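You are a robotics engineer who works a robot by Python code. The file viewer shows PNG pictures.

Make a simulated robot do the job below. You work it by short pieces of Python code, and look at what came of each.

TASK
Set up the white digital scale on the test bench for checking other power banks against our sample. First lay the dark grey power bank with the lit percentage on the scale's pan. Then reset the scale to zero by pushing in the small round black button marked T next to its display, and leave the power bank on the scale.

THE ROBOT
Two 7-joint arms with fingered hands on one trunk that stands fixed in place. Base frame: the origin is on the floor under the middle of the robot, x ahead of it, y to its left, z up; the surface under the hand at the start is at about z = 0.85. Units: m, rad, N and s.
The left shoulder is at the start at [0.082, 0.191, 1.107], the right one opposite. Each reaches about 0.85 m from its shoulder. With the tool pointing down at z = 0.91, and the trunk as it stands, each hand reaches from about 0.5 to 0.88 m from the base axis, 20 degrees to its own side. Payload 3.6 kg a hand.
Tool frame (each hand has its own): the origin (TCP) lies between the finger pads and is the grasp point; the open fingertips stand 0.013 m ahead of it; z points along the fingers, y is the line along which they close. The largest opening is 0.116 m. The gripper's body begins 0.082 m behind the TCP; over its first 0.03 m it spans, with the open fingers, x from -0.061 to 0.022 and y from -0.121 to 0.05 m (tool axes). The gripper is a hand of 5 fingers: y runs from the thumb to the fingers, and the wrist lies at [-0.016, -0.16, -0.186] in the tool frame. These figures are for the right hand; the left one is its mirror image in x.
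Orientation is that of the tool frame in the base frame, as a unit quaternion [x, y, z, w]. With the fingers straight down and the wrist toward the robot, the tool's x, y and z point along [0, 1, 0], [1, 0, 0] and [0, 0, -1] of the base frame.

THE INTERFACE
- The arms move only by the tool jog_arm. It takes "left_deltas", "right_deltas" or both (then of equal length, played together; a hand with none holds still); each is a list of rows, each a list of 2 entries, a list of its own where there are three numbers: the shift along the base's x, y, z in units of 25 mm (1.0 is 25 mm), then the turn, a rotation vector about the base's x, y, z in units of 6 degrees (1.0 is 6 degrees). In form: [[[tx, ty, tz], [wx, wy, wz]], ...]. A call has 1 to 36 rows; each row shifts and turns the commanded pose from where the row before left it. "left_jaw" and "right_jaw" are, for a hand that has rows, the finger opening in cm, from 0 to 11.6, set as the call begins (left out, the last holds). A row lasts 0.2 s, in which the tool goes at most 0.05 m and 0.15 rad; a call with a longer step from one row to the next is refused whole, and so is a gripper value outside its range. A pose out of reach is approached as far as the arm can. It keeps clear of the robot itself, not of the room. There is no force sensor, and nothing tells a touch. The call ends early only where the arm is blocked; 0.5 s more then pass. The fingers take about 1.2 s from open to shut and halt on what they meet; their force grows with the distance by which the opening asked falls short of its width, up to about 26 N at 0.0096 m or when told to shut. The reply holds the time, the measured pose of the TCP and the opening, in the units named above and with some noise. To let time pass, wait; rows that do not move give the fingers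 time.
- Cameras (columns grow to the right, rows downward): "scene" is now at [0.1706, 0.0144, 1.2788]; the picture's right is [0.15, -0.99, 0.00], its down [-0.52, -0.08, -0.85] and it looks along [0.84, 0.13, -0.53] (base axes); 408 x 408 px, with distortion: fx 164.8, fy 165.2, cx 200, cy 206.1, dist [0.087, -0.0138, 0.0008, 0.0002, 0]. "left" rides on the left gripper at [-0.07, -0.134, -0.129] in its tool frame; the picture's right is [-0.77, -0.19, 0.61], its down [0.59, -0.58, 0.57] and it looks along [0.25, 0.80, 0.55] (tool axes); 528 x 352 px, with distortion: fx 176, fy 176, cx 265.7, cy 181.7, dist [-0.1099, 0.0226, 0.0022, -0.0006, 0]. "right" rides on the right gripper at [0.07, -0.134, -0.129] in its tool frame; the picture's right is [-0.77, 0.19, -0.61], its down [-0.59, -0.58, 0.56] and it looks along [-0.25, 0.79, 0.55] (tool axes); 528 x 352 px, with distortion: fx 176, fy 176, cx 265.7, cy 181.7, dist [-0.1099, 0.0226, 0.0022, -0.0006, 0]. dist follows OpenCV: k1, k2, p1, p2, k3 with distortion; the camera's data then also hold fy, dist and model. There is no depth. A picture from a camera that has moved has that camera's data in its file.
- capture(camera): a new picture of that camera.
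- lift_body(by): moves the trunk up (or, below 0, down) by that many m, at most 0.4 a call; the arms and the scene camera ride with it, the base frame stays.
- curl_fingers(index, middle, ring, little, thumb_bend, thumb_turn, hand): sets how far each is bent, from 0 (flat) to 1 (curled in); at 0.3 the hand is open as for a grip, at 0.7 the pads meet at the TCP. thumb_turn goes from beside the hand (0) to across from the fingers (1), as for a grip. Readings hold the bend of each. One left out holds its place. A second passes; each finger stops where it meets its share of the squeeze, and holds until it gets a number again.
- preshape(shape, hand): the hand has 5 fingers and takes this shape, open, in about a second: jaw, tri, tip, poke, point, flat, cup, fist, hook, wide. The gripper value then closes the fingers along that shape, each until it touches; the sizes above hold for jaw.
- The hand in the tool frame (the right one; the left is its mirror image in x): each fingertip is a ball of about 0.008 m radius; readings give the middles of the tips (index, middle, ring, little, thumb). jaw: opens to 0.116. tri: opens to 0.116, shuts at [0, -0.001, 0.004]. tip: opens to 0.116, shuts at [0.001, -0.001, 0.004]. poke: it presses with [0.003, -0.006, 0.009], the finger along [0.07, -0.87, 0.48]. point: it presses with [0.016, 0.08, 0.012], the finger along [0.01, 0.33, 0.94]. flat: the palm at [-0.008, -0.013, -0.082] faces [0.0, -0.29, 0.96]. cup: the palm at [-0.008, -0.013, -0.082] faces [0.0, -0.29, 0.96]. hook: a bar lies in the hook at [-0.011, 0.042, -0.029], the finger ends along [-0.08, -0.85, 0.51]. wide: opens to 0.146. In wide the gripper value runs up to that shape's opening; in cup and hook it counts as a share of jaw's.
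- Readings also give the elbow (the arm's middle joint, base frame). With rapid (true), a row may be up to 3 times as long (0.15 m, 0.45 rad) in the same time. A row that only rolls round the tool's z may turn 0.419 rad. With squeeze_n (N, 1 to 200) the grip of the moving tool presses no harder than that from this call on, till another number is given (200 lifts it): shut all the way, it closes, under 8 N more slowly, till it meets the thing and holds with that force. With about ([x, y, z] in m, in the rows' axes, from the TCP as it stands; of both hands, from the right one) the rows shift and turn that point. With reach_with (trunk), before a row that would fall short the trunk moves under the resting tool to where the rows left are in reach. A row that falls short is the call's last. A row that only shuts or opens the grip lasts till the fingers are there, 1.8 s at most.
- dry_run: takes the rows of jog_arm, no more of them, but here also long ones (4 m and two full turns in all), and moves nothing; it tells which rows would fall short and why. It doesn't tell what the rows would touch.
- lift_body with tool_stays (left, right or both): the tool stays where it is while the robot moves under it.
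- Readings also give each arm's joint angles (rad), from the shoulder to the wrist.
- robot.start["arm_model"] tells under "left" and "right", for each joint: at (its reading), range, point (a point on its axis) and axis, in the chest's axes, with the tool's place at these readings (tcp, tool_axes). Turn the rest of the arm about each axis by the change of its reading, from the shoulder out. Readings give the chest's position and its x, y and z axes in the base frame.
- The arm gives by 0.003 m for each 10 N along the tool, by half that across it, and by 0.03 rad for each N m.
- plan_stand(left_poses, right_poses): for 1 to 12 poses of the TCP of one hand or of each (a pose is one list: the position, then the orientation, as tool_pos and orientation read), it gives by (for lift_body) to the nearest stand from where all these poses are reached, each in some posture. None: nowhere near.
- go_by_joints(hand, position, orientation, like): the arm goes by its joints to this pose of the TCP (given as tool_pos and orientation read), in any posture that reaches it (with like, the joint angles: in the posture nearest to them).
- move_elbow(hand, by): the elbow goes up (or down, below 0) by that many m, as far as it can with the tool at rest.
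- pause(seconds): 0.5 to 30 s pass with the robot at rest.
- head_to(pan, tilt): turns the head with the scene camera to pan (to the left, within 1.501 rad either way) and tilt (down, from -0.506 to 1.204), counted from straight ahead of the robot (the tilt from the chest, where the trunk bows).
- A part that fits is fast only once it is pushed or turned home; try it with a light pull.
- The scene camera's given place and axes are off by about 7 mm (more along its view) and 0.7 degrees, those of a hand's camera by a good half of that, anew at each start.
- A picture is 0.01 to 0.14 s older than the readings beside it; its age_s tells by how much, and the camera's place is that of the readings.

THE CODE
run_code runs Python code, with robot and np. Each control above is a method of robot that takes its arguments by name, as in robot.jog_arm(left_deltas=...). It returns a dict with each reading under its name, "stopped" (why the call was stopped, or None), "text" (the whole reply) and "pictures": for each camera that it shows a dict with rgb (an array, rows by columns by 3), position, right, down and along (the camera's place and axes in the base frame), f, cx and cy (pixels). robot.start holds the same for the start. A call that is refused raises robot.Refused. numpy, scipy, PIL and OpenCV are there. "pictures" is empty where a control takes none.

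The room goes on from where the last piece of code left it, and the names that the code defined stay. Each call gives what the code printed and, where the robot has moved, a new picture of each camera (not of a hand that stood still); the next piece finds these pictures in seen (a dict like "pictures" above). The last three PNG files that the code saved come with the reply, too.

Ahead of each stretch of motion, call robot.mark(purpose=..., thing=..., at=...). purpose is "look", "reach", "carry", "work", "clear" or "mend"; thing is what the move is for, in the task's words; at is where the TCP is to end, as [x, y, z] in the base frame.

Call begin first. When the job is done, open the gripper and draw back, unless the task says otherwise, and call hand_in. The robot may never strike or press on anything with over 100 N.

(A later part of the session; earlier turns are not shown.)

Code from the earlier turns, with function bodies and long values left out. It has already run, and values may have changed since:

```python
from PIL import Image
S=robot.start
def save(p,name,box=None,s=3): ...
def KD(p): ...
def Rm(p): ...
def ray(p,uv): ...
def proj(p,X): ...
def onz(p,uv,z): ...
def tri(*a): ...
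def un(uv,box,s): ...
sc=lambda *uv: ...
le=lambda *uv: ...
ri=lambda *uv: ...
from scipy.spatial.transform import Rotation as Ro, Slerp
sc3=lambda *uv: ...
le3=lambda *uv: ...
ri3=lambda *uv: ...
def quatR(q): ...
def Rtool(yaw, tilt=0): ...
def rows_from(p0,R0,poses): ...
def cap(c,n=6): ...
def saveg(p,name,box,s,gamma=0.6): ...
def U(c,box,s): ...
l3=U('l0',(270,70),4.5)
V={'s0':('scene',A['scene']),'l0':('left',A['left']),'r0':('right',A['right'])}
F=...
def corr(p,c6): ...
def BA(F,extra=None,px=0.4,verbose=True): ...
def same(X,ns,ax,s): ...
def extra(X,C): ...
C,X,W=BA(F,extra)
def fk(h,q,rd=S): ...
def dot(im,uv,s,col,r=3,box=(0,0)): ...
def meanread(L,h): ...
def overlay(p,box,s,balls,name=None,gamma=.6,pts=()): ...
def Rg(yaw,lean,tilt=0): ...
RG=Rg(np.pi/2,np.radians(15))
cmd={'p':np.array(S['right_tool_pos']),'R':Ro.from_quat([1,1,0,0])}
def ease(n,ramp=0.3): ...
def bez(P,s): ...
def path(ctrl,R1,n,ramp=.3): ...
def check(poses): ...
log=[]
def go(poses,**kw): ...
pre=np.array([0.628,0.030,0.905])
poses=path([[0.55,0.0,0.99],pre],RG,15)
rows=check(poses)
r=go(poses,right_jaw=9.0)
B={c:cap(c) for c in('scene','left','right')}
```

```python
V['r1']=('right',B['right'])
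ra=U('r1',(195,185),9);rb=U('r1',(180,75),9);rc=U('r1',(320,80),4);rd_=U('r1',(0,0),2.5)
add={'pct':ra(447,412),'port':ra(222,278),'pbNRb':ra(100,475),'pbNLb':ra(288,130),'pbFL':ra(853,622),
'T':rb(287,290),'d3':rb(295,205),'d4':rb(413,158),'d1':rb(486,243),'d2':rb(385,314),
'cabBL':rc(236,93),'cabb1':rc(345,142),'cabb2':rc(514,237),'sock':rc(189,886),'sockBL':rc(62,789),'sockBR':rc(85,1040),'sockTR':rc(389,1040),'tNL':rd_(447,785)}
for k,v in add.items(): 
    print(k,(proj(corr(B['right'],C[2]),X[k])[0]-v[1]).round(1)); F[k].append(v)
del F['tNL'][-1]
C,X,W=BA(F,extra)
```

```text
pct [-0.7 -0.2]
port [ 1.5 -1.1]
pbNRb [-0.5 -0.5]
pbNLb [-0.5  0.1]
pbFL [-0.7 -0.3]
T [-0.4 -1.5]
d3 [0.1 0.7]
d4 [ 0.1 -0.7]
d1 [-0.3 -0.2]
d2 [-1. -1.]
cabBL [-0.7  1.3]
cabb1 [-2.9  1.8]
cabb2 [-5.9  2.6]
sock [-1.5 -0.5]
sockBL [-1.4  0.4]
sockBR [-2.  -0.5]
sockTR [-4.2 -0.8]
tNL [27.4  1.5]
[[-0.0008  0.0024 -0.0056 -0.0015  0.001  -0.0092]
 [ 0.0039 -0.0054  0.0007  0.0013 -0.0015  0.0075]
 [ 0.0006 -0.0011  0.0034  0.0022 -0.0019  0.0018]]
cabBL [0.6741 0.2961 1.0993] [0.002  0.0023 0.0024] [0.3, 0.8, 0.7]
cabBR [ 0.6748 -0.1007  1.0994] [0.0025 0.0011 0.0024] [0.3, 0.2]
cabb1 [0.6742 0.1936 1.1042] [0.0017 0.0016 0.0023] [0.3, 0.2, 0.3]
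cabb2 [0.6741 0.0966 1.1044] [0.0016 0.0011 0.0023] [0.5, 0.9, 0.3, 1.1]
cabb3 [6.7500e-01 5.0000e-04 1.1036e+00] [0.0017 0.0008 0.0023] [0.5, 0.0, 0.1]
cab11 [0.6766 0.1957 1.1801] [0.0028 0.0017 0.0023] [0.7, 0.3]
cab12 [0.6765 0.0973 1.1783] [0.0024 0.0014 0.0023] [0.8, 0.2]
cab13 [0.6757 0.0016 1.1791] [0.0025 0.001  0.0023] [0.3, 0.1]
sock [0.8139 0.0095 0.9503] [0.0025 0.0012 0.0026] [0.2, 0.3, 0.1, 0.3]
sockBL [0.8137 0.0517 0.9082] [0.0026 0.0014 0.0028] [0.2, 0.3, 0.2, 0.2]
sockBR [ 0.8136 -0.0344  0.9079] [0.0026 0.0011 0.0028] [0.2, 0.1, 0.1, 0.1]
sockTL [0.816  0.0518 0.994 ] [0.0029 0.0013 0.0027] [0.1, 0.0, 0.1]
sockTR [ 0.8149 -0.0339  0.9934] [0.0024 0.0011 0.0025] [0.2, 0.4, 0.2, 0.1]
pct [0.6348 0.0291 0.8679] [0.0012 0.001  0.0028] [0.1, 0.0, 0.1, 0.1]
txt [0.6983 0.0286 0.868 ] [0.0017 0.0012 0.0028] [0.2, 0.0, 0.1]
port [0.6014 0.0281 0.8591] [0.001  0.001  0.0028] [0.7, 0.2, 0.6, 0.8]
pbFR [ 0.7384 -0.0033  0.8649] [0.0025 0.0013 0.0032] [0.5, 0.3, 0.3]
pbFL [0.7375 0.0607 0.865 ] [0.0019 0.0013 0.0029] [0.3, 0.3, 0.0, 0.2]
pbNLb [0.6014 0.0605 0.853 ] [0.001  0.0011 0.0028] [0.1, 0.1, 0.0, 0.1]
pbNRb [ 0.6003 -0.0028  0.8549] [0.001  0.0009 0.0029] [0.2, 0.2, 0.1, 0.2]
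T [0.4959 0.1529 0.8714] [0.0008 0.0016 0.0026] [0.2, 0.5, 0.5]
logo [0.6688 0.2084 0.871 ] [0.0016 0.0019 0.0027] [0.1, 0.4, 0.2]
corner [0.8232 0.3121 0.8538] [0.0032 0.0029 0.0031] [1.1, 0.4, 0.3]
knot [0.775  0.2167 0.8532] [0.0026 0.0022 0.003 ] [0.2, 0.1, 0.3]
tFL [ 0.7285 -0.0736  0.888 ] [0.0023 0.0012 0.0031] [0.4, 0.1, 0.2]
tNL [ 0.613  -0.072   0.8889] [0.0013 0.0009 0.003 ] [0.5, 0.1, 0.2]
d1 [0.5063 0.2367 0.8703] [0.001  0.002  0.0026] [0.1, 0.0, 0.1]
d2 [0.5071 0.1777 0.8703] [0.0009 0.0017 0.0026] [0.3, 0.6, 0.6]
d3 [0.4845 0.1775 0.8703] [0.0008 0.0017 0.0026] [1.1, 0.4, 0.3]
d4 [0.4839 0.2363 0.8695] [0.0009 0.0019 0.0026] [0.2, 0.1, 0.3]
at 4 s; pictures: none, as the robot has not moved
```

```python
hl=U('l0',(215,140),6);hr=lambda u,v:U('r0',(225,140),6)(u-540,v);sl_=U('s0',(85,155),10);sr=lambda u,v:U('s0',(265,180),10)(u-600,v)
H={'cap':([hl(415,868),sl_(103,598)],[hr(677,882),sr(932,628)]),
'mcp':([hl(233,510),sl_(168,345)],[hr(858,515),sr(888,352)]),
'ip':([hl(372,718),sl_(150,492)],[hr(732,728),sr(888,512)]),
'f0':([hl(290,243),sl_(458,335)],[hr(797,238),sr(722,268)]),
'f1':([hl(232,278),sl_(398,328)],[hr(865,283),sr(797,275)]),
'f2':([hl(163,312),sl_(340,310)],[hr(928,313)])}
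F2=dict(F)
for k,(a,b) in H.items():
    F2['L'+k]=a
    if len(b)>1: F2['R'+k]=b
ftm=(np.array(S['right_fingertips'])+np.array(S['left_fingertips'])*[-1,1,1])/2
def intool(X,k):
    h='left' if k[0]=='L' else 'right'
    v=quatR(S[h+'_orientation']).inv().apply(X[k]-S[h+'_tool_pos']); return v*([-1,1,1] if h=='left' else 1)
def extra2(X,C):
    r=[extra(X,C)]
    for k in H:
        if 'R'+k in X: r.append((intool(X,'L'+k)-intool(X,'R'+k))/0.0008)
    for i in range(3):
        r.append((intool(X,'Lf%d'%i)-ftm[i]-[0,0,0.0005])/0.002)
    r.append([(intool(X,'Rcap')[2]-0.010)/0.002])
    return np.concatenate(r)
C2,X2,W2=BA(F2,extra2)
for k in X2:
    if k[0] in 'LR': print(k,intool(X2,k).round(4))
print(quatR(r['right_orientation']).inv().apply(B['right']['position']-r['right_tool_pos']))
```

```text
[[-0.0017  0.0051 -0.0053 -0.0015 -0.0001 -0.0088]
 [ 0.0032 -0.0026  0.0026 -0.0002 -0.0012  0.0079]
 [-0.0013  0.0011  0.0056  0.0036 -0.0041  0.0036]]
cabBL [0.6763 0.2995 1.0959] [0.0013 0.0012 0.0014] [0.3, 0.9, 0.5]
cabBR [ 0.6771 -0.1007  1.0954] [0.0022 0.0008 0.0014] [0.2, 0.1]
cabb1 [0.6765 0.1961 1.1009] [0.001  0.0008 0.0013] [0.3, 0.2, 0.4]
cabb2 [0.6764 0.0983 1.101 ] [0.001  0.0006 0.0013] [0.5, 1.0, 0.5, 1.3]
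cabb3 [0.6776 0.0013 1.0999] [0.0012 0.0006 0.0013] [0.6, 0.1, 0.2]
cab11 [0.6789 0.1982 1.1773] [0.0024 0.0009 0.0014] [0.8, 0.3]
cab12 [0.6789 0.0991 1.1754] [0.002  0.0009 0.0014] [0.6, 0.2]
cab13 [0.6784 0.0023 1.1759] [0.0022 0.0008 0.0013] [0.3, 0.1]
sock [0.817  0.0108 0.9456] [0.0018 0.0008 0.0014] [0.2, 0.3, 0.1, 0.2]
sockBL [0.8167 0.0533 0.9031] [0.0019 0.0009 0.0016] [0.2, 0.3, 0.2, 0.2]
sockBR [ 0.8167 -0.0334  0.9028] [0.0019 0.0007 0.0016] [0.2, 0.1, 0.1, 0.0]
sockTL [0.8193 0.0533 0.9895] [0.0023 0.0009 0.0016] [0.1, 0.0, 0.1]
sockTR [ 0.8181 -0.033   0.9889] [0.0017 0.0007 0.0013] [0.2, 0.4, 0.3, 0.1]
pct [0.6365 0.0305 0.8629] [0.0008 0.0006 0.0014] [0.1, 0.1, 0.1, 0.1]
txt [0.7003 0.0301 0.8629] [0.0013 0.0008 0.0015] [0.2, 0.0, 0.1]
port [0.6027 0.0295 0.854 ] [0.0007 0.0006 0.0015] [0.7, 0.2, 0.6, 0.8]
pbFR [ 0.7406 -0.002   0.8597] [0.0021 0.0009 0.0021] [0.5, 0.3, 0.3]
pbFL [0.7399 0.0624 0.8598] [0.0013 0.0008 0.0016] [0.3, 0.2, 0.1, 0.2]
pbNLb [0.6027 0.0622 0.8479] [0.0007 0.0007 0.0014] [0.1, 0.1, 0.1, 0.0]
pbNRb [ 0.6017 -0.0016  0.8498] [0.0007 0.0005 0.0015] [0.2, 0.2, 0.1, 0.2]
T [0.4963 0.1552 0.8668] [0.0006 0.0008 0.0014] [0.1, 0.5, 0.5]
logo [0.6704 0.2111 0.8663] [0.0011 0.001  0.0015] [0.2, 0.3, 0.2]
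corner [0.8257 0.3156 0.8491] [0.0026 0.0019 0.0021] [1.1, 0.3, 0.4]
knot [0.7773 0.2196 0.8484] [0.0021 0.0013 0.002 ] [0.2, 0.1, 0.2]
tFL [ 0.7307 -0.0728  0.8829] [0.0019 0.001  0.002 ] [0.4, 0.0, 0.2]
tNL [ 0.6144 -0.0713  0.8839] [0.0011 0.0008 0.0018] [0.6, 0.1, 0.1]
d1 [0.5067 0.2396 0.8657] [0.0006 0.0009 0.0013] [0.0, 0.1, 0.1]
d2 [0.5075 0.1801 0.8657] [0.0007 0.0009 0.0013] [0.2, 0.6, 0.6]
d3 [0.4848 0.18   0.8658] [0.0006 0.0009 0.0013] [1.2, 0.4, 0.4]
d4 [0.4841 0.2392 0.865 ] [0.0006 0.0009 0.0013] [0.2, 0.1, 0.3]
Lcap [0.4415 0.2993 1.0537] [0.0009 0.0011 0.0017] [0.1, 0.1]
Rcap [ 0.4509 -0.1488  1.0266] [0.0009 0.001  0.0017] [0.1, 0.4]
Lmcp [0.4634 0.2809 1.1079] [0.0022 0.0016 0.0022] [0.0, 0.3]
Rmcp [ 0.4728 -0.1306  1.0805] [0.0022 0.0015 0.0022] [0.2, 0.6]
Lip [0.4507 0.2873 1.0767] [0.0014 0.0013 0.0021] [0.2, 0.4]
Rip [ 0.4604 -0.1379  1.0501] [0.0014 0.0013 0.0022] [0.4, 0.8]
Lf0 [0.579  0.2882 1.0549] [0.0016 0.0009 0.0013] [0.3, 0.2]
Rf0 [ 0.5887 -0.1373  1.0279] [0.0018 0.0009 0.0014] [0.6, 0.6]
Lf1 [0.5798 0.3057 1.0561] [0.0016 0.001  0.0013] [0.6, 0.5]
Rf1 [ 0.589  -0.1561  1.0289] [0.0018 0.0009 0.0014] [0.1, 0.6]
Lf2 [0.5803 0.3235 1.0606] [0.0016 0.0012 0.0013] [0.3, 0.4]
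Lcap [-0.0019 -0.0723  0.0072]
Rcap [-0.0015 -0.0724  0.0074]
Lmcp [ 0.0165 -0.0504 -0.047 ]
Rmcp [ 0.0166 -0.0506 -0.0466]
Lip [ 0.0101 -0.0631 -0.0158]
Rip [ 0.0094 -0.063  -0.0161]
Lf0 [0.0092 0.0652 0.006 ]
Rf0 [0.01   0.0654 0.0059]
Lf1 [-0.0083  0.066   0.0048]
Rf1 [-0.0088  0.0657  0.0049]
Lf2 [-0.0261  0.0665  0.0003]
[ 0.06842886 -0.13449242 -0.12927246]
at 4 s; pictures: none, as the robot has not moved
```

```python
C,X,W=C2,X2,W2
RG2=Ro.from_rotvec([np.radians(1),0,0])*Rg(np.pi/2,np.radians(13))
G=np.array([0.670,0.0295,0.8650])
ft=np.array(r['right_fingertips']);print((G+RG2.apply(ft)).round(4))
poses=path([[0.660,0.0295,0.882],G],RG2,6,.4)
check(poses)
robot.mark(purpose="reach",thing="dark grey power bank",at=G.tolist())
r=go(poses)
def tipsw(r): return np.array(r['right_tool_pos'])+quatR(r['right_orientation']).apply(np.array(r['right_fingertips']))
print(tipsw(r).round(4))
Cc={c:cap(c) for c in('scene','left','right')}
overlay(corr(Cc['right'],C[2]),(170,130,340,300),6,[(t,.008,(255,0,0)) for t in tipsw(r)],'a.png',pts=[(X[k],(0,255,0)) for k in('pbNLb','pbNRb','pbFL','pbFR','pct')])
saveg(Cc['scene'],'b.png',(170,140,310,260),8,.8)
saveg(Cc['left'],'c.png',(340,60,470,180),8,.8)
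```

```text
[[ 0.6624  0.083   0.8593]
 [ 0.6804  0.0821  0.8632]
 [ 0.6977  0.0822  0.8717]
 [ 0.7081  0.0846  0.8925]
 [ 0.6715 -0.0241  0.8605]]
max step 0.014674584584815376 0.009128920975530022
wrist-cabinet min 0.0673
time: 5.3
left_tool_pos: [0.5138, 0.2978, 1.0611]
left_orientation: [0.707, 0.707, 0.0, 0.0]
left_opening: 0.116
left_shape: jaw
left_bend: [0.3, 0.3, 0.3, 0.3, 0.3, 0.98]
left_fingertips: [[-0.0095, 0.0665, 0.0057], [0.0101, 0.0663, 0.0045], [0.0277, 0.0659, -0.0004], [0.0434, 0.0653, -0.0206], [0.0004, -0.067, 0.0034]]
left_joint angles: [0.726, 1.175, 0.229, 2.182, 1.098, -1.775, 0.63]
left_elbow: [0.2246, 0.4589, 1.0367]
right_tool_pos: [0.6695, 0.0297, 0.8663]
right_orientation: [-0.002, 0.993, 0.008, 0.114]
right_opening: 0.0908
right_shape: jaw
right_bend: [0.39, 0.39, 0.39, 0.39, 0.39, 0.99]
right_fingertips: [[0.0089, 0.0534, 0.0048], [-0.0095, 0.0526, 0.005], [-0.0283, 0.0528, 0.0006], [-0.0431, 0.0556, -0.0173], [-0.0007, -0.0537, 0.0038]]
right_joint angles: [1.286, 0.501, -0.66, 0.937, 1.672, -1.175, -1.265]
right_elbow: [0.38, -0.2508, 1.0165]
right joints allow a turn about the tool's z of: [2.793, -0.175]
trunk travel left (down, up): [-0.3, 0.462]
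chest position: [0.0503, 0.0008, 1.1075]
chest axes: [[0.9871, -0.0001, -0.1603], [0.0, 1.0, -0.0003], [0.1603, 0.0003, 0.9871]]
head pan, tilt: [0.148, 0.559]
stopped None err [-0.0005  0.0002  0.0013] [-0.002  -0.0018  0.0058]
[[ 0.6616  0.0832  0.8604]
 [ 0.6796  0.0824  0.8644]
 [ 0.6969  0.0826  0.8729]
 [ 0.7072  0.0851  0.8938]
 [ 0.6714 -0.0239  0.8619]]
at 5 s; pictures: scene, right, a.png, b.png, c.png
```

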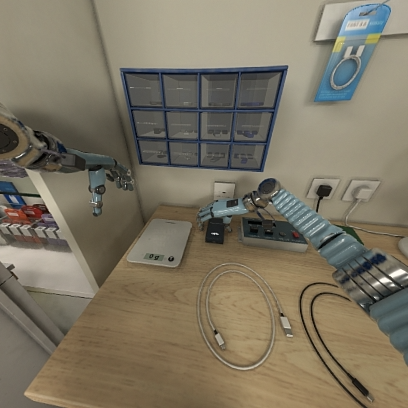

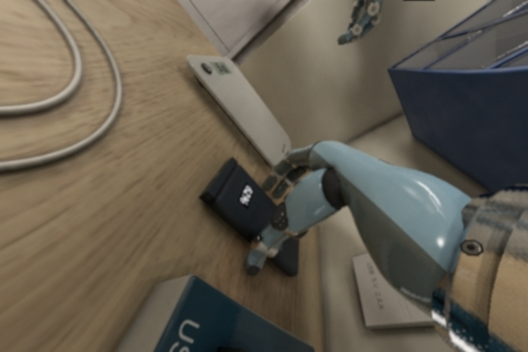

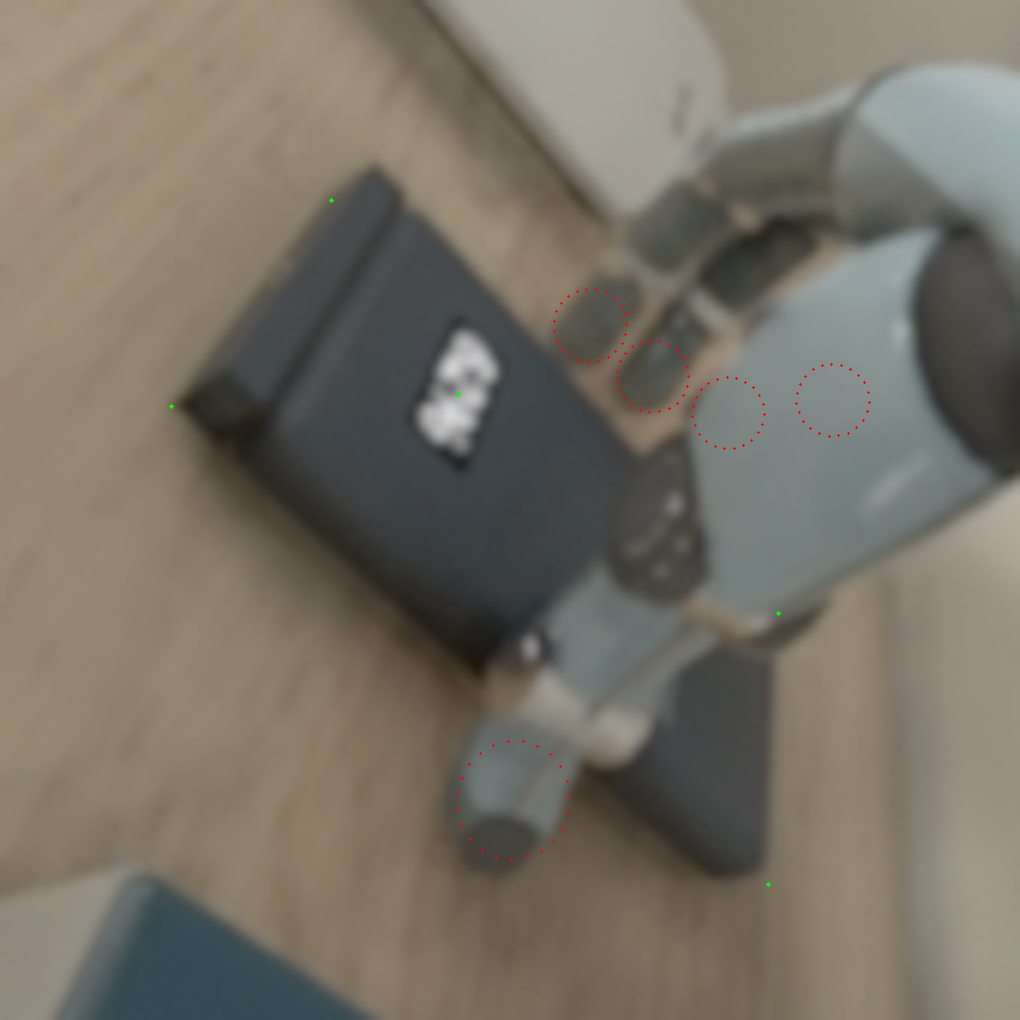

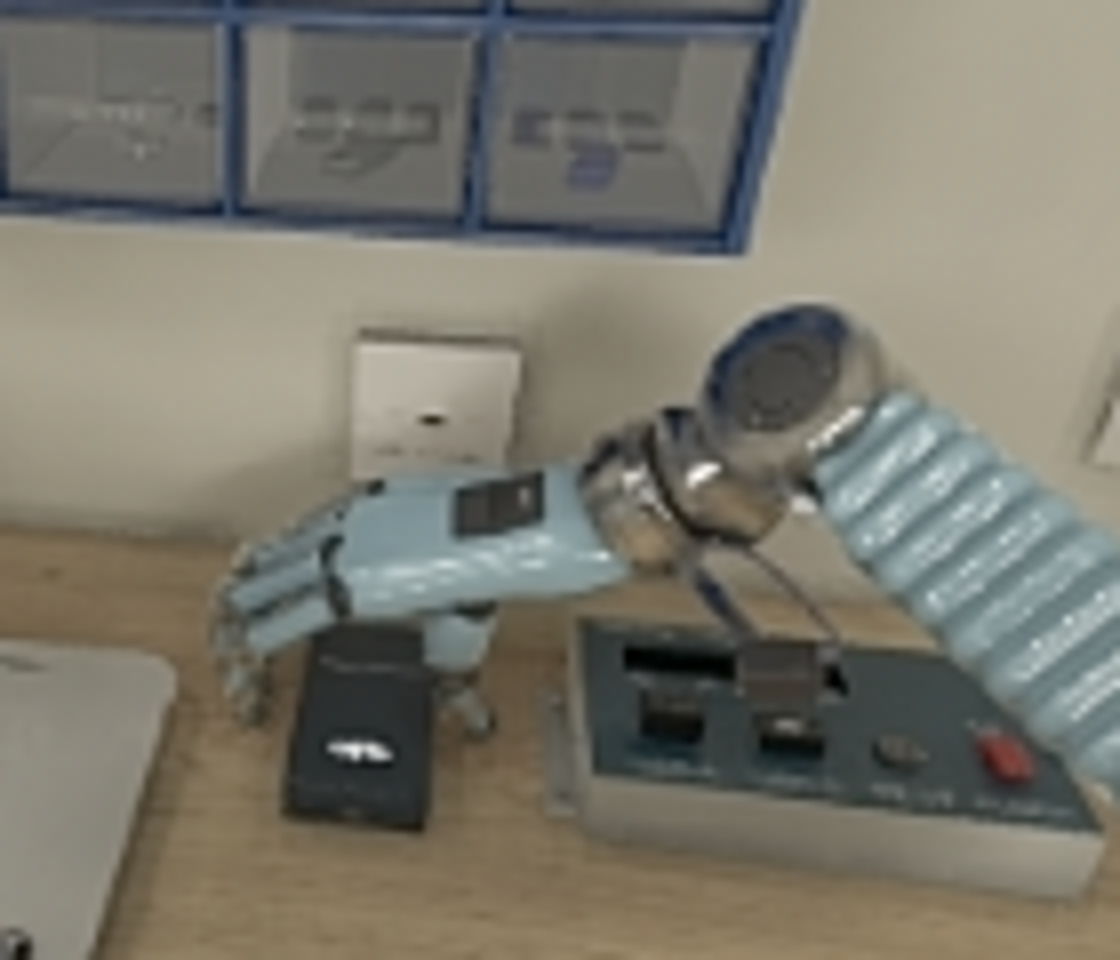

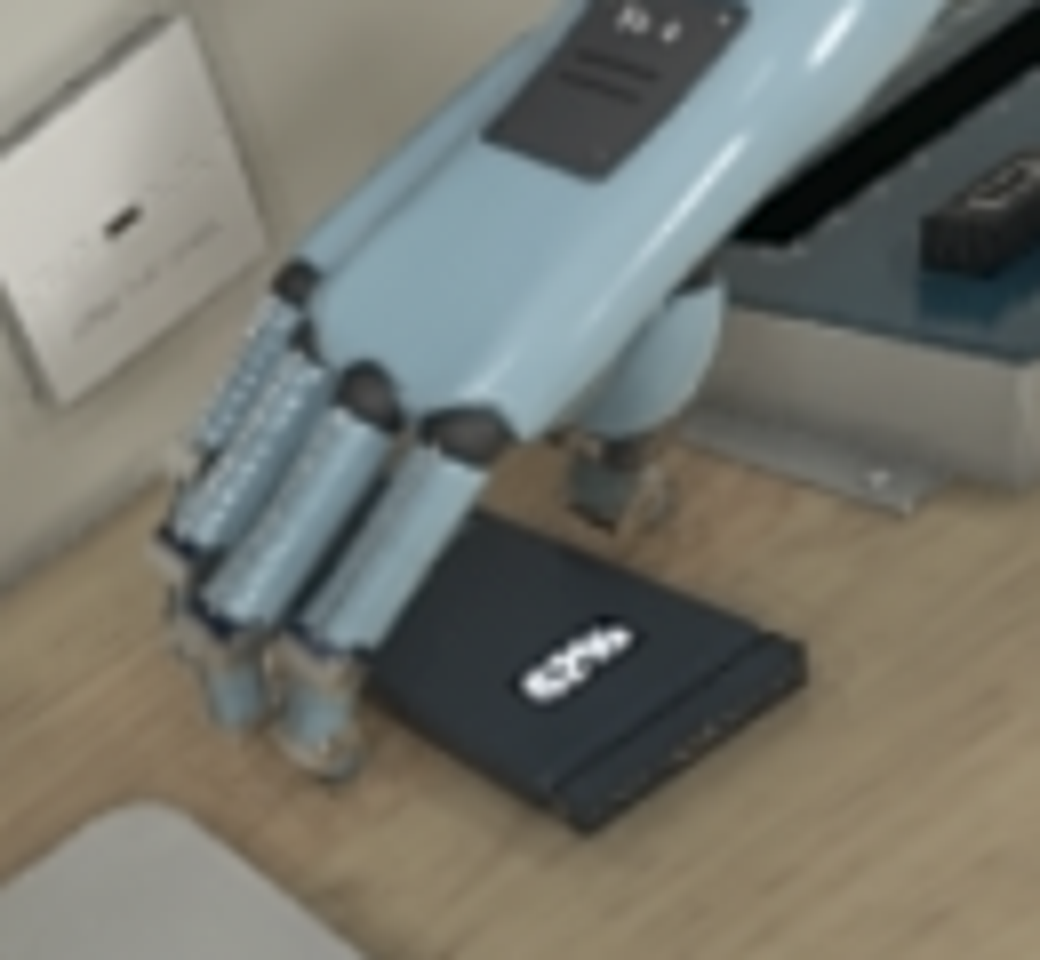

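```python
G=G+[0,0.0005,-0.0025]
r=go([(G,RG2)])
print(tipsw(r).round(4))
r=go([(G,RG2)],right_jaw=5.0)
print(tipsw(r).round(4))
D={c:cap(c) for c in('scene','left','right')}
overlay(corr(D['right'],C[2]),(170,130,340,300),6,[(t,.008,(255,0,0)) for t in tipsw(r)],'a.png',pts=[(X[k],(0,255,0)) for k in('pbNLb','pbNRb','pbFL','pbFR','pct')])
saveg(D['left'],'c.png',(340,60,470,180),8,.8)
```

```text
time: 5.7
left_tool_pos: [0.5136, 0.2975, 1.0613]
left_orientation: [0.707, 0.707, 0.0, 0.0]
left_opening: 0.116
left_shape: jaw
left_bend: [0.3, 0.3, 0.3, 0.3, 0.3, 0.98]
left_fingertips: [[-0.0095, 0.0665, 0.0057], [0.0101, 0.0663, 0.0045], [0.0277, 0.0659, -0.0004], [0.0434, 0.0653, -0.0206], [0.0004, -0.067, 0.0034]]
left_joint angles: [0.726, 1.175, 0.229, 2.182, 1.098, -1.775, 0.628]
left_elbow: [0.2246, 0.4589, 1.0367]
right_tool_pos: [0.67, 0.0294, 0.8644]
right_orientation: [-0.001, 0.993, 0.01, 0.114]
right_opening: 0.0898
right_shape: jaw
right_bend: [0.39, 0.39, 0.39, 0.39, 0.39, 0.99]
right_fingertips: [[0.0082, 0.0526, 0.0031], [-0.0095, 0.0526, 0.005], [-0.0283, 0.0528, 0.0006], [-0.0431, 0.0556, -0.0173], [-0.0007, -0.0537, 0.0038]]
right_joint angles: [1.283, 0.499, -0.658, 0.937, 1.672, -1.173, -1.267]
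right_elbow: [0.38, -0.2536, 1.017]
right joints allow a turn about the tool's z of: [2.793, -0.175]
trunk travel left (down, up): [-0.3, 0.462]
chest position: [0.0501, 0.0006, 1.1075]
chest axes: [[0.9871, -0.0001, -0.16], [0.0001, 1.0, -0.0002], [0.16, 0.0002, 0.9871]]
head pan, tilt: [0.148, 0.559]
stopped None err [ 0.     -0.0006  0.0019] [ 0.0022 -0.0018  0.0042]
[[ 0.6625  0.0821  0.8606]
 [ 0.6802  0.0821  0.8627]
 [ 0.6975  0.0822  0.8713]
 [ 0.7078  0.0846  0.8921]
 [ 0.6718 -0.0242  0.8598]]
time: 7.0
left_tool_pos: [0.5137, 0.2976, 1.0611]
left_orientation: [0.707, 0.707, 0.0, 0.0]
left_opening: 0.116
left_shape: jaw
left_bend: [0.3, 0.3, 0.3, 0.3, 0.3, 0.98]
left_fingertips: [[-0.0095, 0.0665, 0.0057], [0.0101, 0.0663, 0.0045], [0.0277, 0.0659, -0.0004], [0.0434, 0.0653, -0.0206], [0.0004, -0.067, 0.0034]]
left_joint angles: [0.728, 1.175, 0.227, 2.182, 1.098, -1.775, 0.63]
left_elbow: [0.2246, 0.4589, 1.0367]
right_tool_pos: [0.6702, 0.0311, 0.8638]
right_orientation: [0.0, 0.993, 0.012, 0.115]
right_opening: 0.0664
right_shape: jaw
right_bend: [0.46, 0.46, 0.5, 0.5, 0.48, 1.0]
right_fingertips: [[0.0081, 0.0419, 0.0039], [-0.0104, 0.0418, 0.0056], [-0.0273, 0.0378, -0.0014], [-0.0429, 0.04, -0.018], [-0.0009, -0.0402, 0.005]]
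right_joint angles: [1.281, 0.501, -0.656, 0.944, 1.672, -1.169, -1.264]
right_elbow: [0.3805, -0.2488, 1.0167]
right joints allow a turn about the tool's z of: [2.793, -0.175]
trunk travel left (down, up): [-0.3, 0.462]
chest position: [0.0501, 0.0008, 1.1075]
chest axes: [[0.9871, 0.0, -0.1601], [0.0, 1.0, -0.0004], [0.1601, 0.0004, 0.9871]]
head pan, tilt: [0.148, 0.559]
stopped None err [0.0002 0.0011 0.0013] [ 0.0064 -0.0037  0.0027]
[[ 0.6631  0.0731  0.8592]
 [ 0.6815  0.073   0.8617]
 [ 0.6964  0.0688  0.8723]
 [ 0.7077  0.0705  0.8921]
 [ 0.6723 -0.009   0.8582]]
at 7 s; pictures: scene, right, a.png, c.png
```

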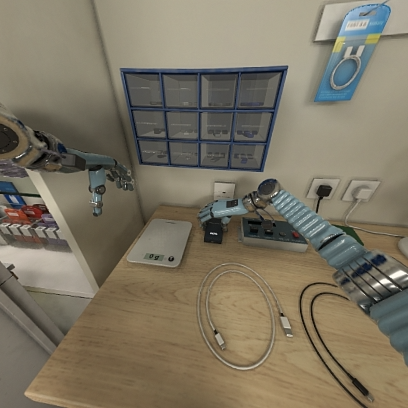

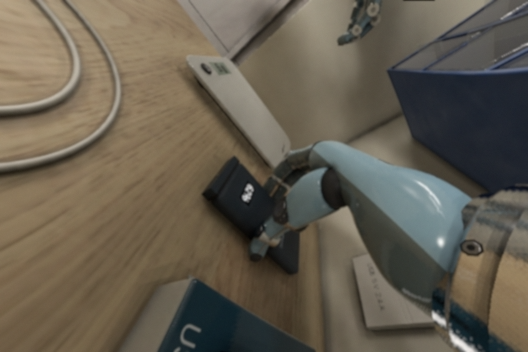

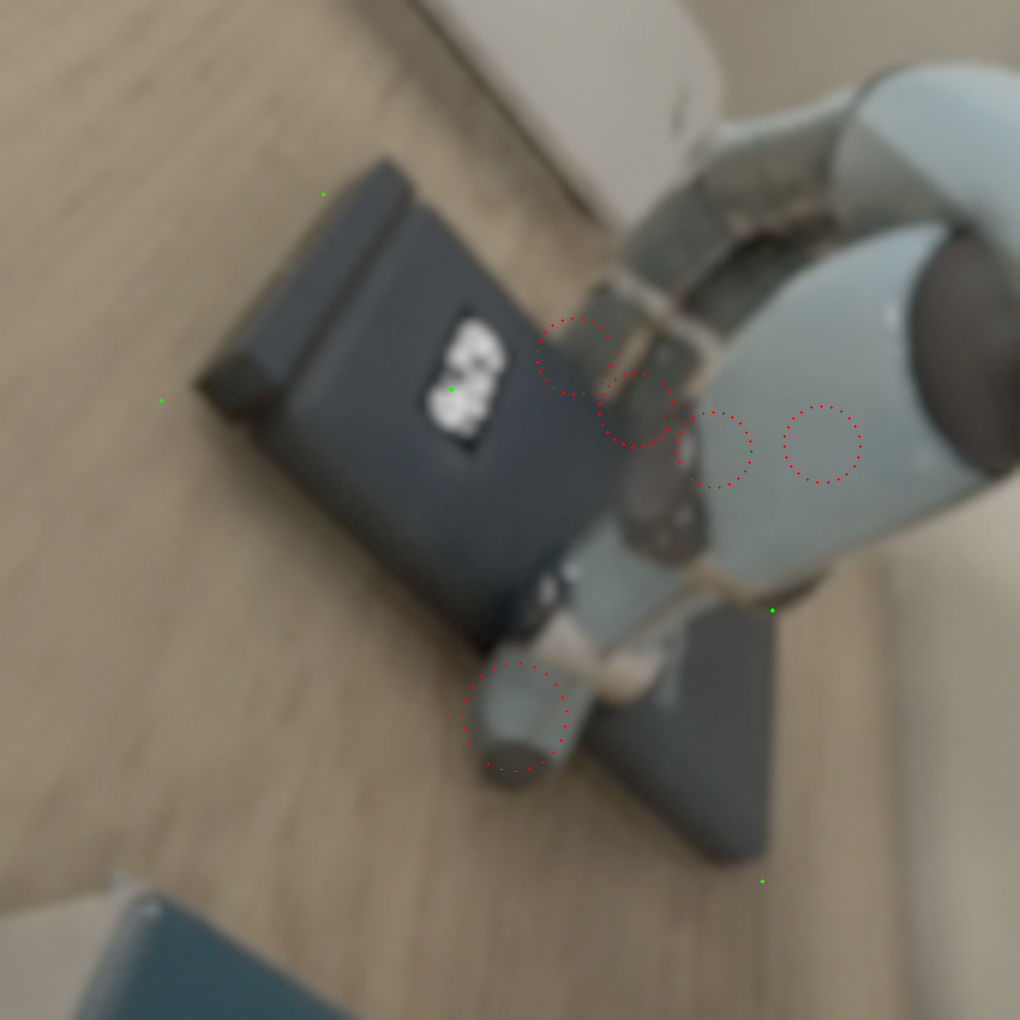

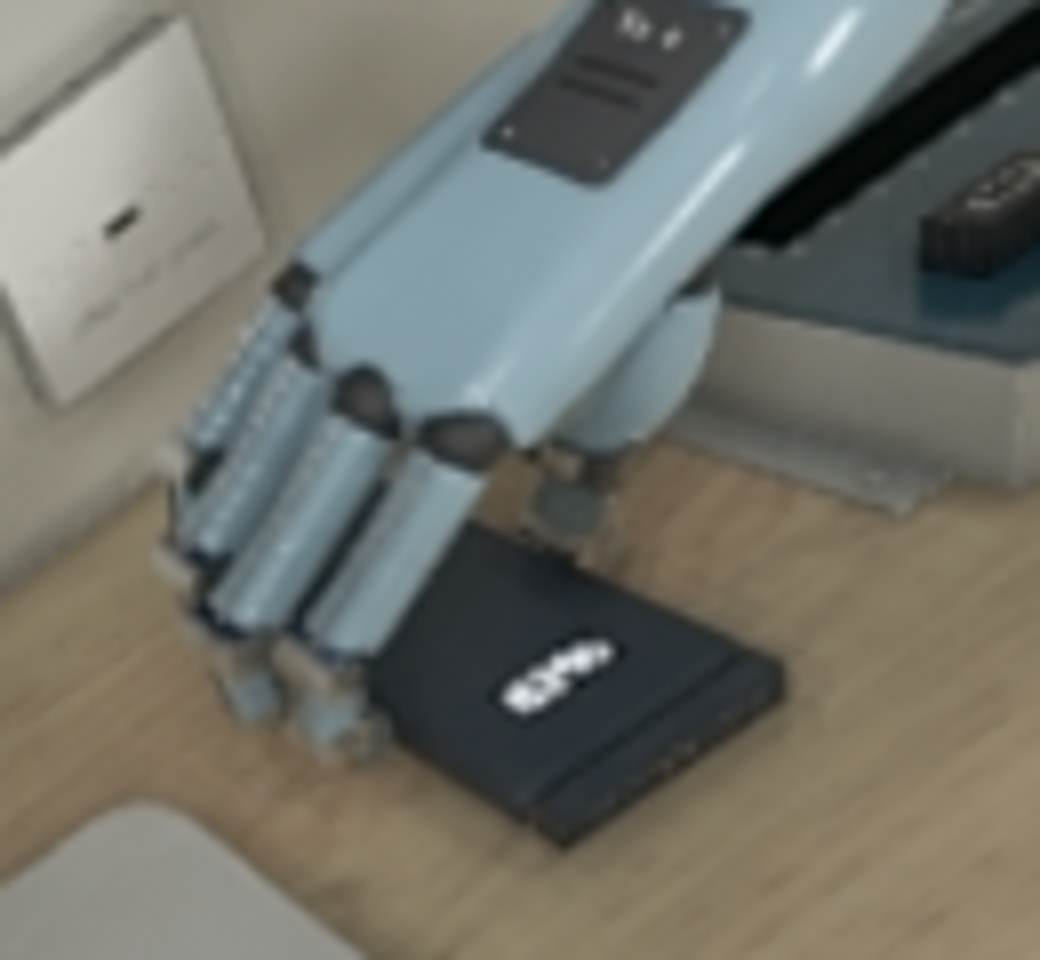

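```python
rg=r
robot.mark(purpose="carry",thing="dark grey power bank",at=[0.600,0.211,0.881])
poses=path([G+[-0.004,0,0.018],[0.645,0.040,0.895]],RG2,5,.5)
check(poses)
r=go(poses)
print(tipsw(r).round(4))
E={c:cap(c) for c in('scene','left','right')}
a=overlay(corr(D['right'],C[2]),(190,140,320,290),5,[]);b=overlay(corr(E['right'],C[2]),(190,140,320,290),5,[])
Image.fromarray(np.hstack([a,b])).save('a.png')
saveg(E['left'],'c.png',(340,60,470,180),8,.8)
```

```text
max step 0.013044268019905637 0.0
wrist-cabinet min 0.0629
time: 8.4
left_tool_pos: [0.514, 0.2979, 1.061]
left_orientation: [0.707, 0.707, -0.001, -0.001]
left_opening: 0.116
left_shape: jaw
left_bend: [0.3, 0.3, 0.3, 0.3, 0.3, 0.98]
left_fingertips: [[-0.0095, 0.0665, 0.0057], [0.0101, 0.0663, 0.0045], [0.0277, 0.0659, -0.0004], [0.0434, 0.0653, -0.0206], [0.0004, -0.067, 0.0034]]
left_joint angles: [0.726, 1.176, 0.229, 2.182, 1.098, -1.775, 0.628]
left_elbow: [0.2246, 0.4589, 1.0367]
right_tool_pos: [0.6451, 0.0403, 0.8963]
right_orientation: [-0.001, 0.993, 0.007, 0.115]
right_opening: 0.0666
right_shape: jaw
right_bend: [0.46, 0.46, 0.5, 0.5, 0.48, 1.0]
right_fingertips: [[0.0081, 0.0419, 0.0039], [-0.0104, 0.0418, 0.0056], [-0.0284, 0.0366, -0.0009], [-0.0429, 0.04, -0.018], [0.0, -0.0391, 0.0046]]
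right_joint angles: [1.265, 0.564, -0.66, 1.155, 1.635, -1.175, -1.086]
right_elbow: [0.3766, -0.2702, 1.0179]
right joints allow a turn about the tool's z of: [2.793, -0.349]
trunk travel left (down, up): [-0.3, 0.462]
chest position: [0.0506, 0.0009, 1.1075]
chest axes: [[0.987, -0.0002, -0.1606], [0.0001, 1.0, -0.0004], [0.1606, 0.0004, 0.987]]
head pan, tilt: [0.148, 0.559]
stopped None err [0.0001 0.0003 0.0013] [-0.0038 -0.0037  0.0035]
[[0.638  0.0822 0.8912]
 [0.6564 0.0822 0.8938]
 [0.6724 0.0769 0.9042]
 [0.6826 0.0801 0.9242]
 [0.6463 0.0013 0.8913]]
at 8 s; pictures: scene, right, a.png, c.png
```

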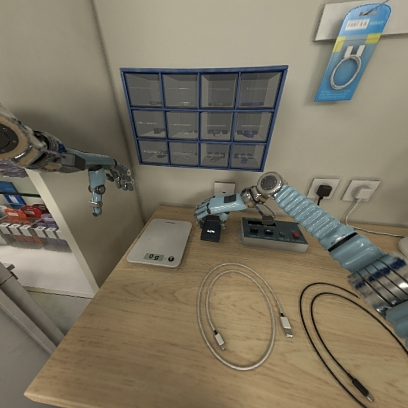

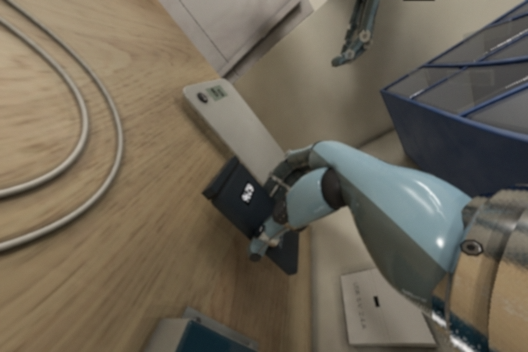

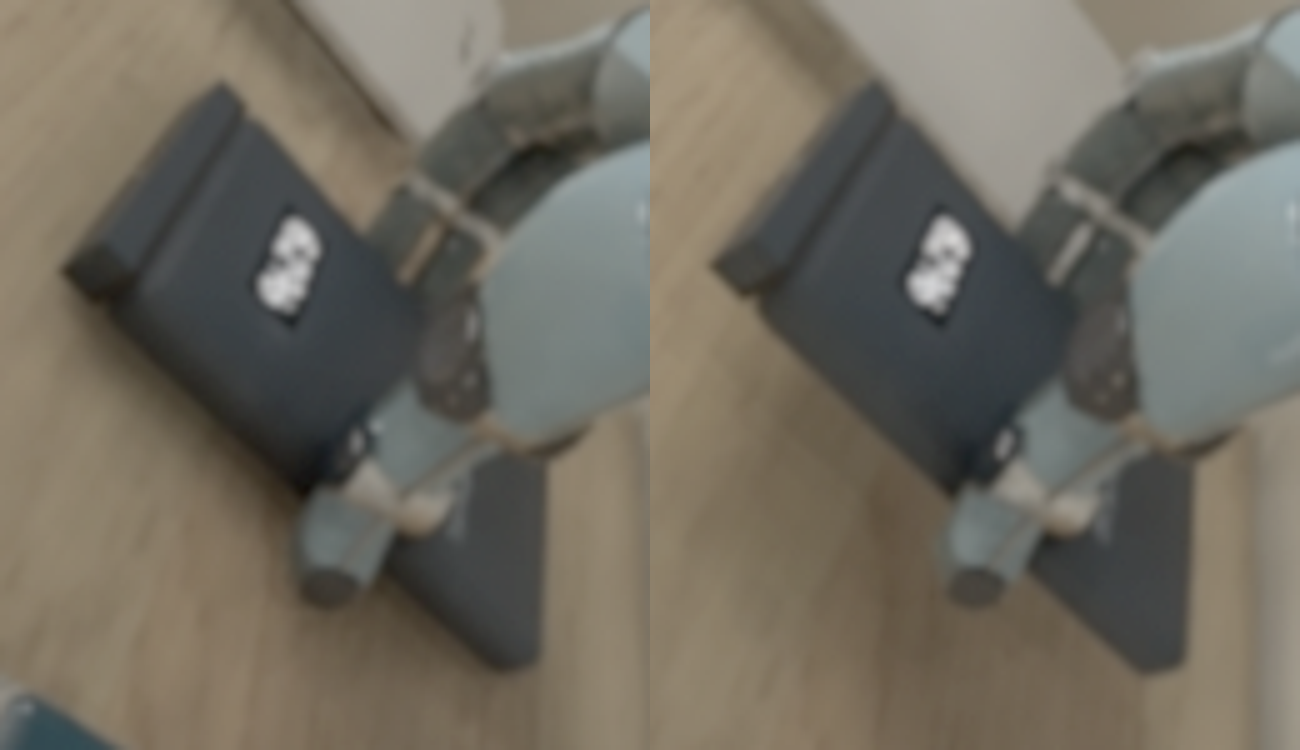

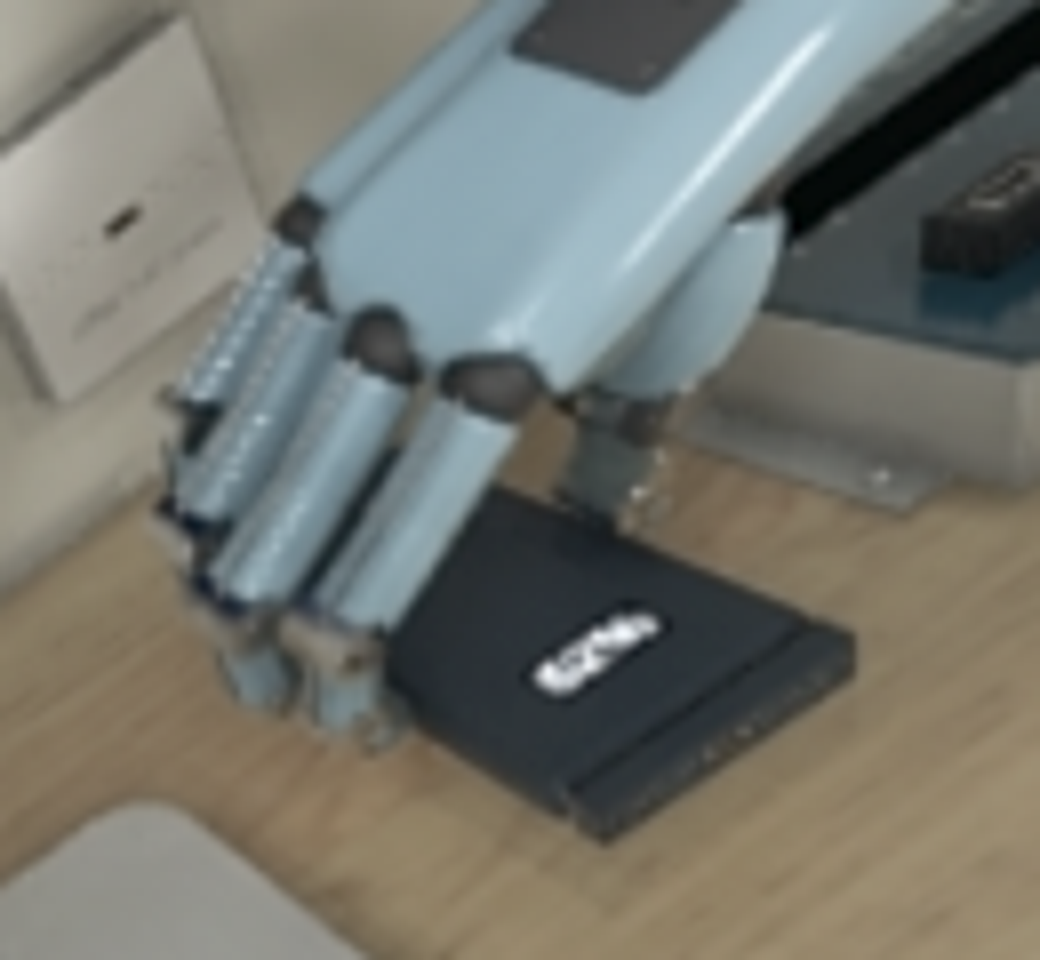

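```python
for a in [l3(420,415),l3(745,685),l3(160,565),l3(330,945),l3(400,955),l3(745,755),l3(375,410),l3(150,610)]:
    print('scale',onz(W['l0'],a[1],0.866).round(4))
PL=np.array([0.595,0.209,0.8800])
poses=path([[0.615,0.09,0.905],[0.595,0.209,0.915],PL],RG2,12,.4)
check(poses);print(np.array([p for p,_ in poses]).round(3))
r=go(poses)
print(tipsw(r).round(4))
Fp={c:cap(c) for c in('scene','left','right')}
a=overlay(corr(E['right'],C[2]),(190,140,320,290),5,[]);b=overlay(corr(Fp['right'],C[2]),(190,140,320,290),5,[])
Image.fromarray(np.hstack([a,b])).save('a.png')
saveg(Fp['left'],'c.png',(280,110,470,300),6,.8)
saveg(Fp['scene'],'b.png',(110,170,240,280),8,.8)
```

```text
scale [0.6693 0.1265 0.866 ]
scale [0.4877 0.1263 0.866 ]
scale [0.6905 0.2788 0.866 ]
scale [0.4835 0.2928 0.866 ]
scale [0.4698 0.2723 0.866 ]
scale [0.4702 0.1432 0.866 ]
scale [0.6903 0.1392 0.866 ]
scale [0.6678 0.2955 0.866 ]
max step 0.027329369852144954 0.0
wrist-cabinet min 0.0671
[[0.643 0.043 0.896]
 [0.638 0.052 0.897]
 [0.631 0.068 0.9  ]
 [0.623 0.091 0.902]
 [0.616 0.117 0.904]
 [0.609 0.143 0.904]
 [0.603 0.167 0.903]
 [0.599 0.187 0.899]
 [0.596 0.201 0.893]
 [0.595 0.207 0.887]
 [0.595 0.209 0.882]
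 [0.595 0.209 0.88 ]]
time: 11.0
left_tool_pos: [0.5136, 0.2976, 1.0612]
left_orientation: [0.707, 0.707, 0.0, 0.0]
left_opening: 0.116
left_shape: jaw
left_bend: [0.3, 0.3, 0.3, 0.3, 0.3, 0.98]
left_fingertips: [[-0.0095, 0.0665, 0.0057], [0.0101, 0.0663, 0.0045], [0.0277, 0.0659, -0.0004], [0.0434, 0.0653, -0.0206], [0.0004, -0.067, 0.0034]]
left_joint angles: [0.728, 1.176, 0.229, 2.182, 1.098, -1.777, 0.63]
left_elbow: [0.2246, 0.4589, 1.0367]
right_tool_pos: [0.5951, 0.2087, 0.8829]
right_orientation: [-0.001, 0.993, 0.009, 0.116]
right_opening: 0.0665
right_shape: jaw
right_bend: [0.46, 0.46, 0.5, 0.51, 0.48, 1.0]
right_fingertips: [[0.0081, 0.0419, 0.0039], [-0.0104, 0.0418, 0.0056], [-0.0284, 0.0366, -0.0009], [-0.0429, 0.04, -0.018], [0.0, -0.0391, 0.0046]]
right_joint angles: [1.363, 0.278, -0.819, 1.152, 1.417, -0.988, -0.784]
right_elbow: [0.3851, -0.1722, 1.0152]
right joints allow a turn about the tool's z of: [1.92, -0.349]
trunk travel left (down, up): [-0.3, 0.462]
chest position: [0.0502, 0.0007, 1.107]
chest axes: [[0.987, -0.0003, -0.1605], [0.0002, 1.0, -0.0002], [0.1605, 0.0002, 0.987]]
head pan, tilt: [0.148, 0.559]
stopped None err [ 0.0001 -0.0003  0.0029] [ 0.0002 -0.0057  0.004 ]
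[[0.5879 0.2507 0.878 ]
 [0.6063 0.2506 0.8806]
 [0.6224 0.2453 0.891 ]
 [0.6325 0.2484 0.911 ]
 [0.5963 0.1697 0.8777]]
at 11 s; pictures: scene, right, a.png, c.png, b.png
```

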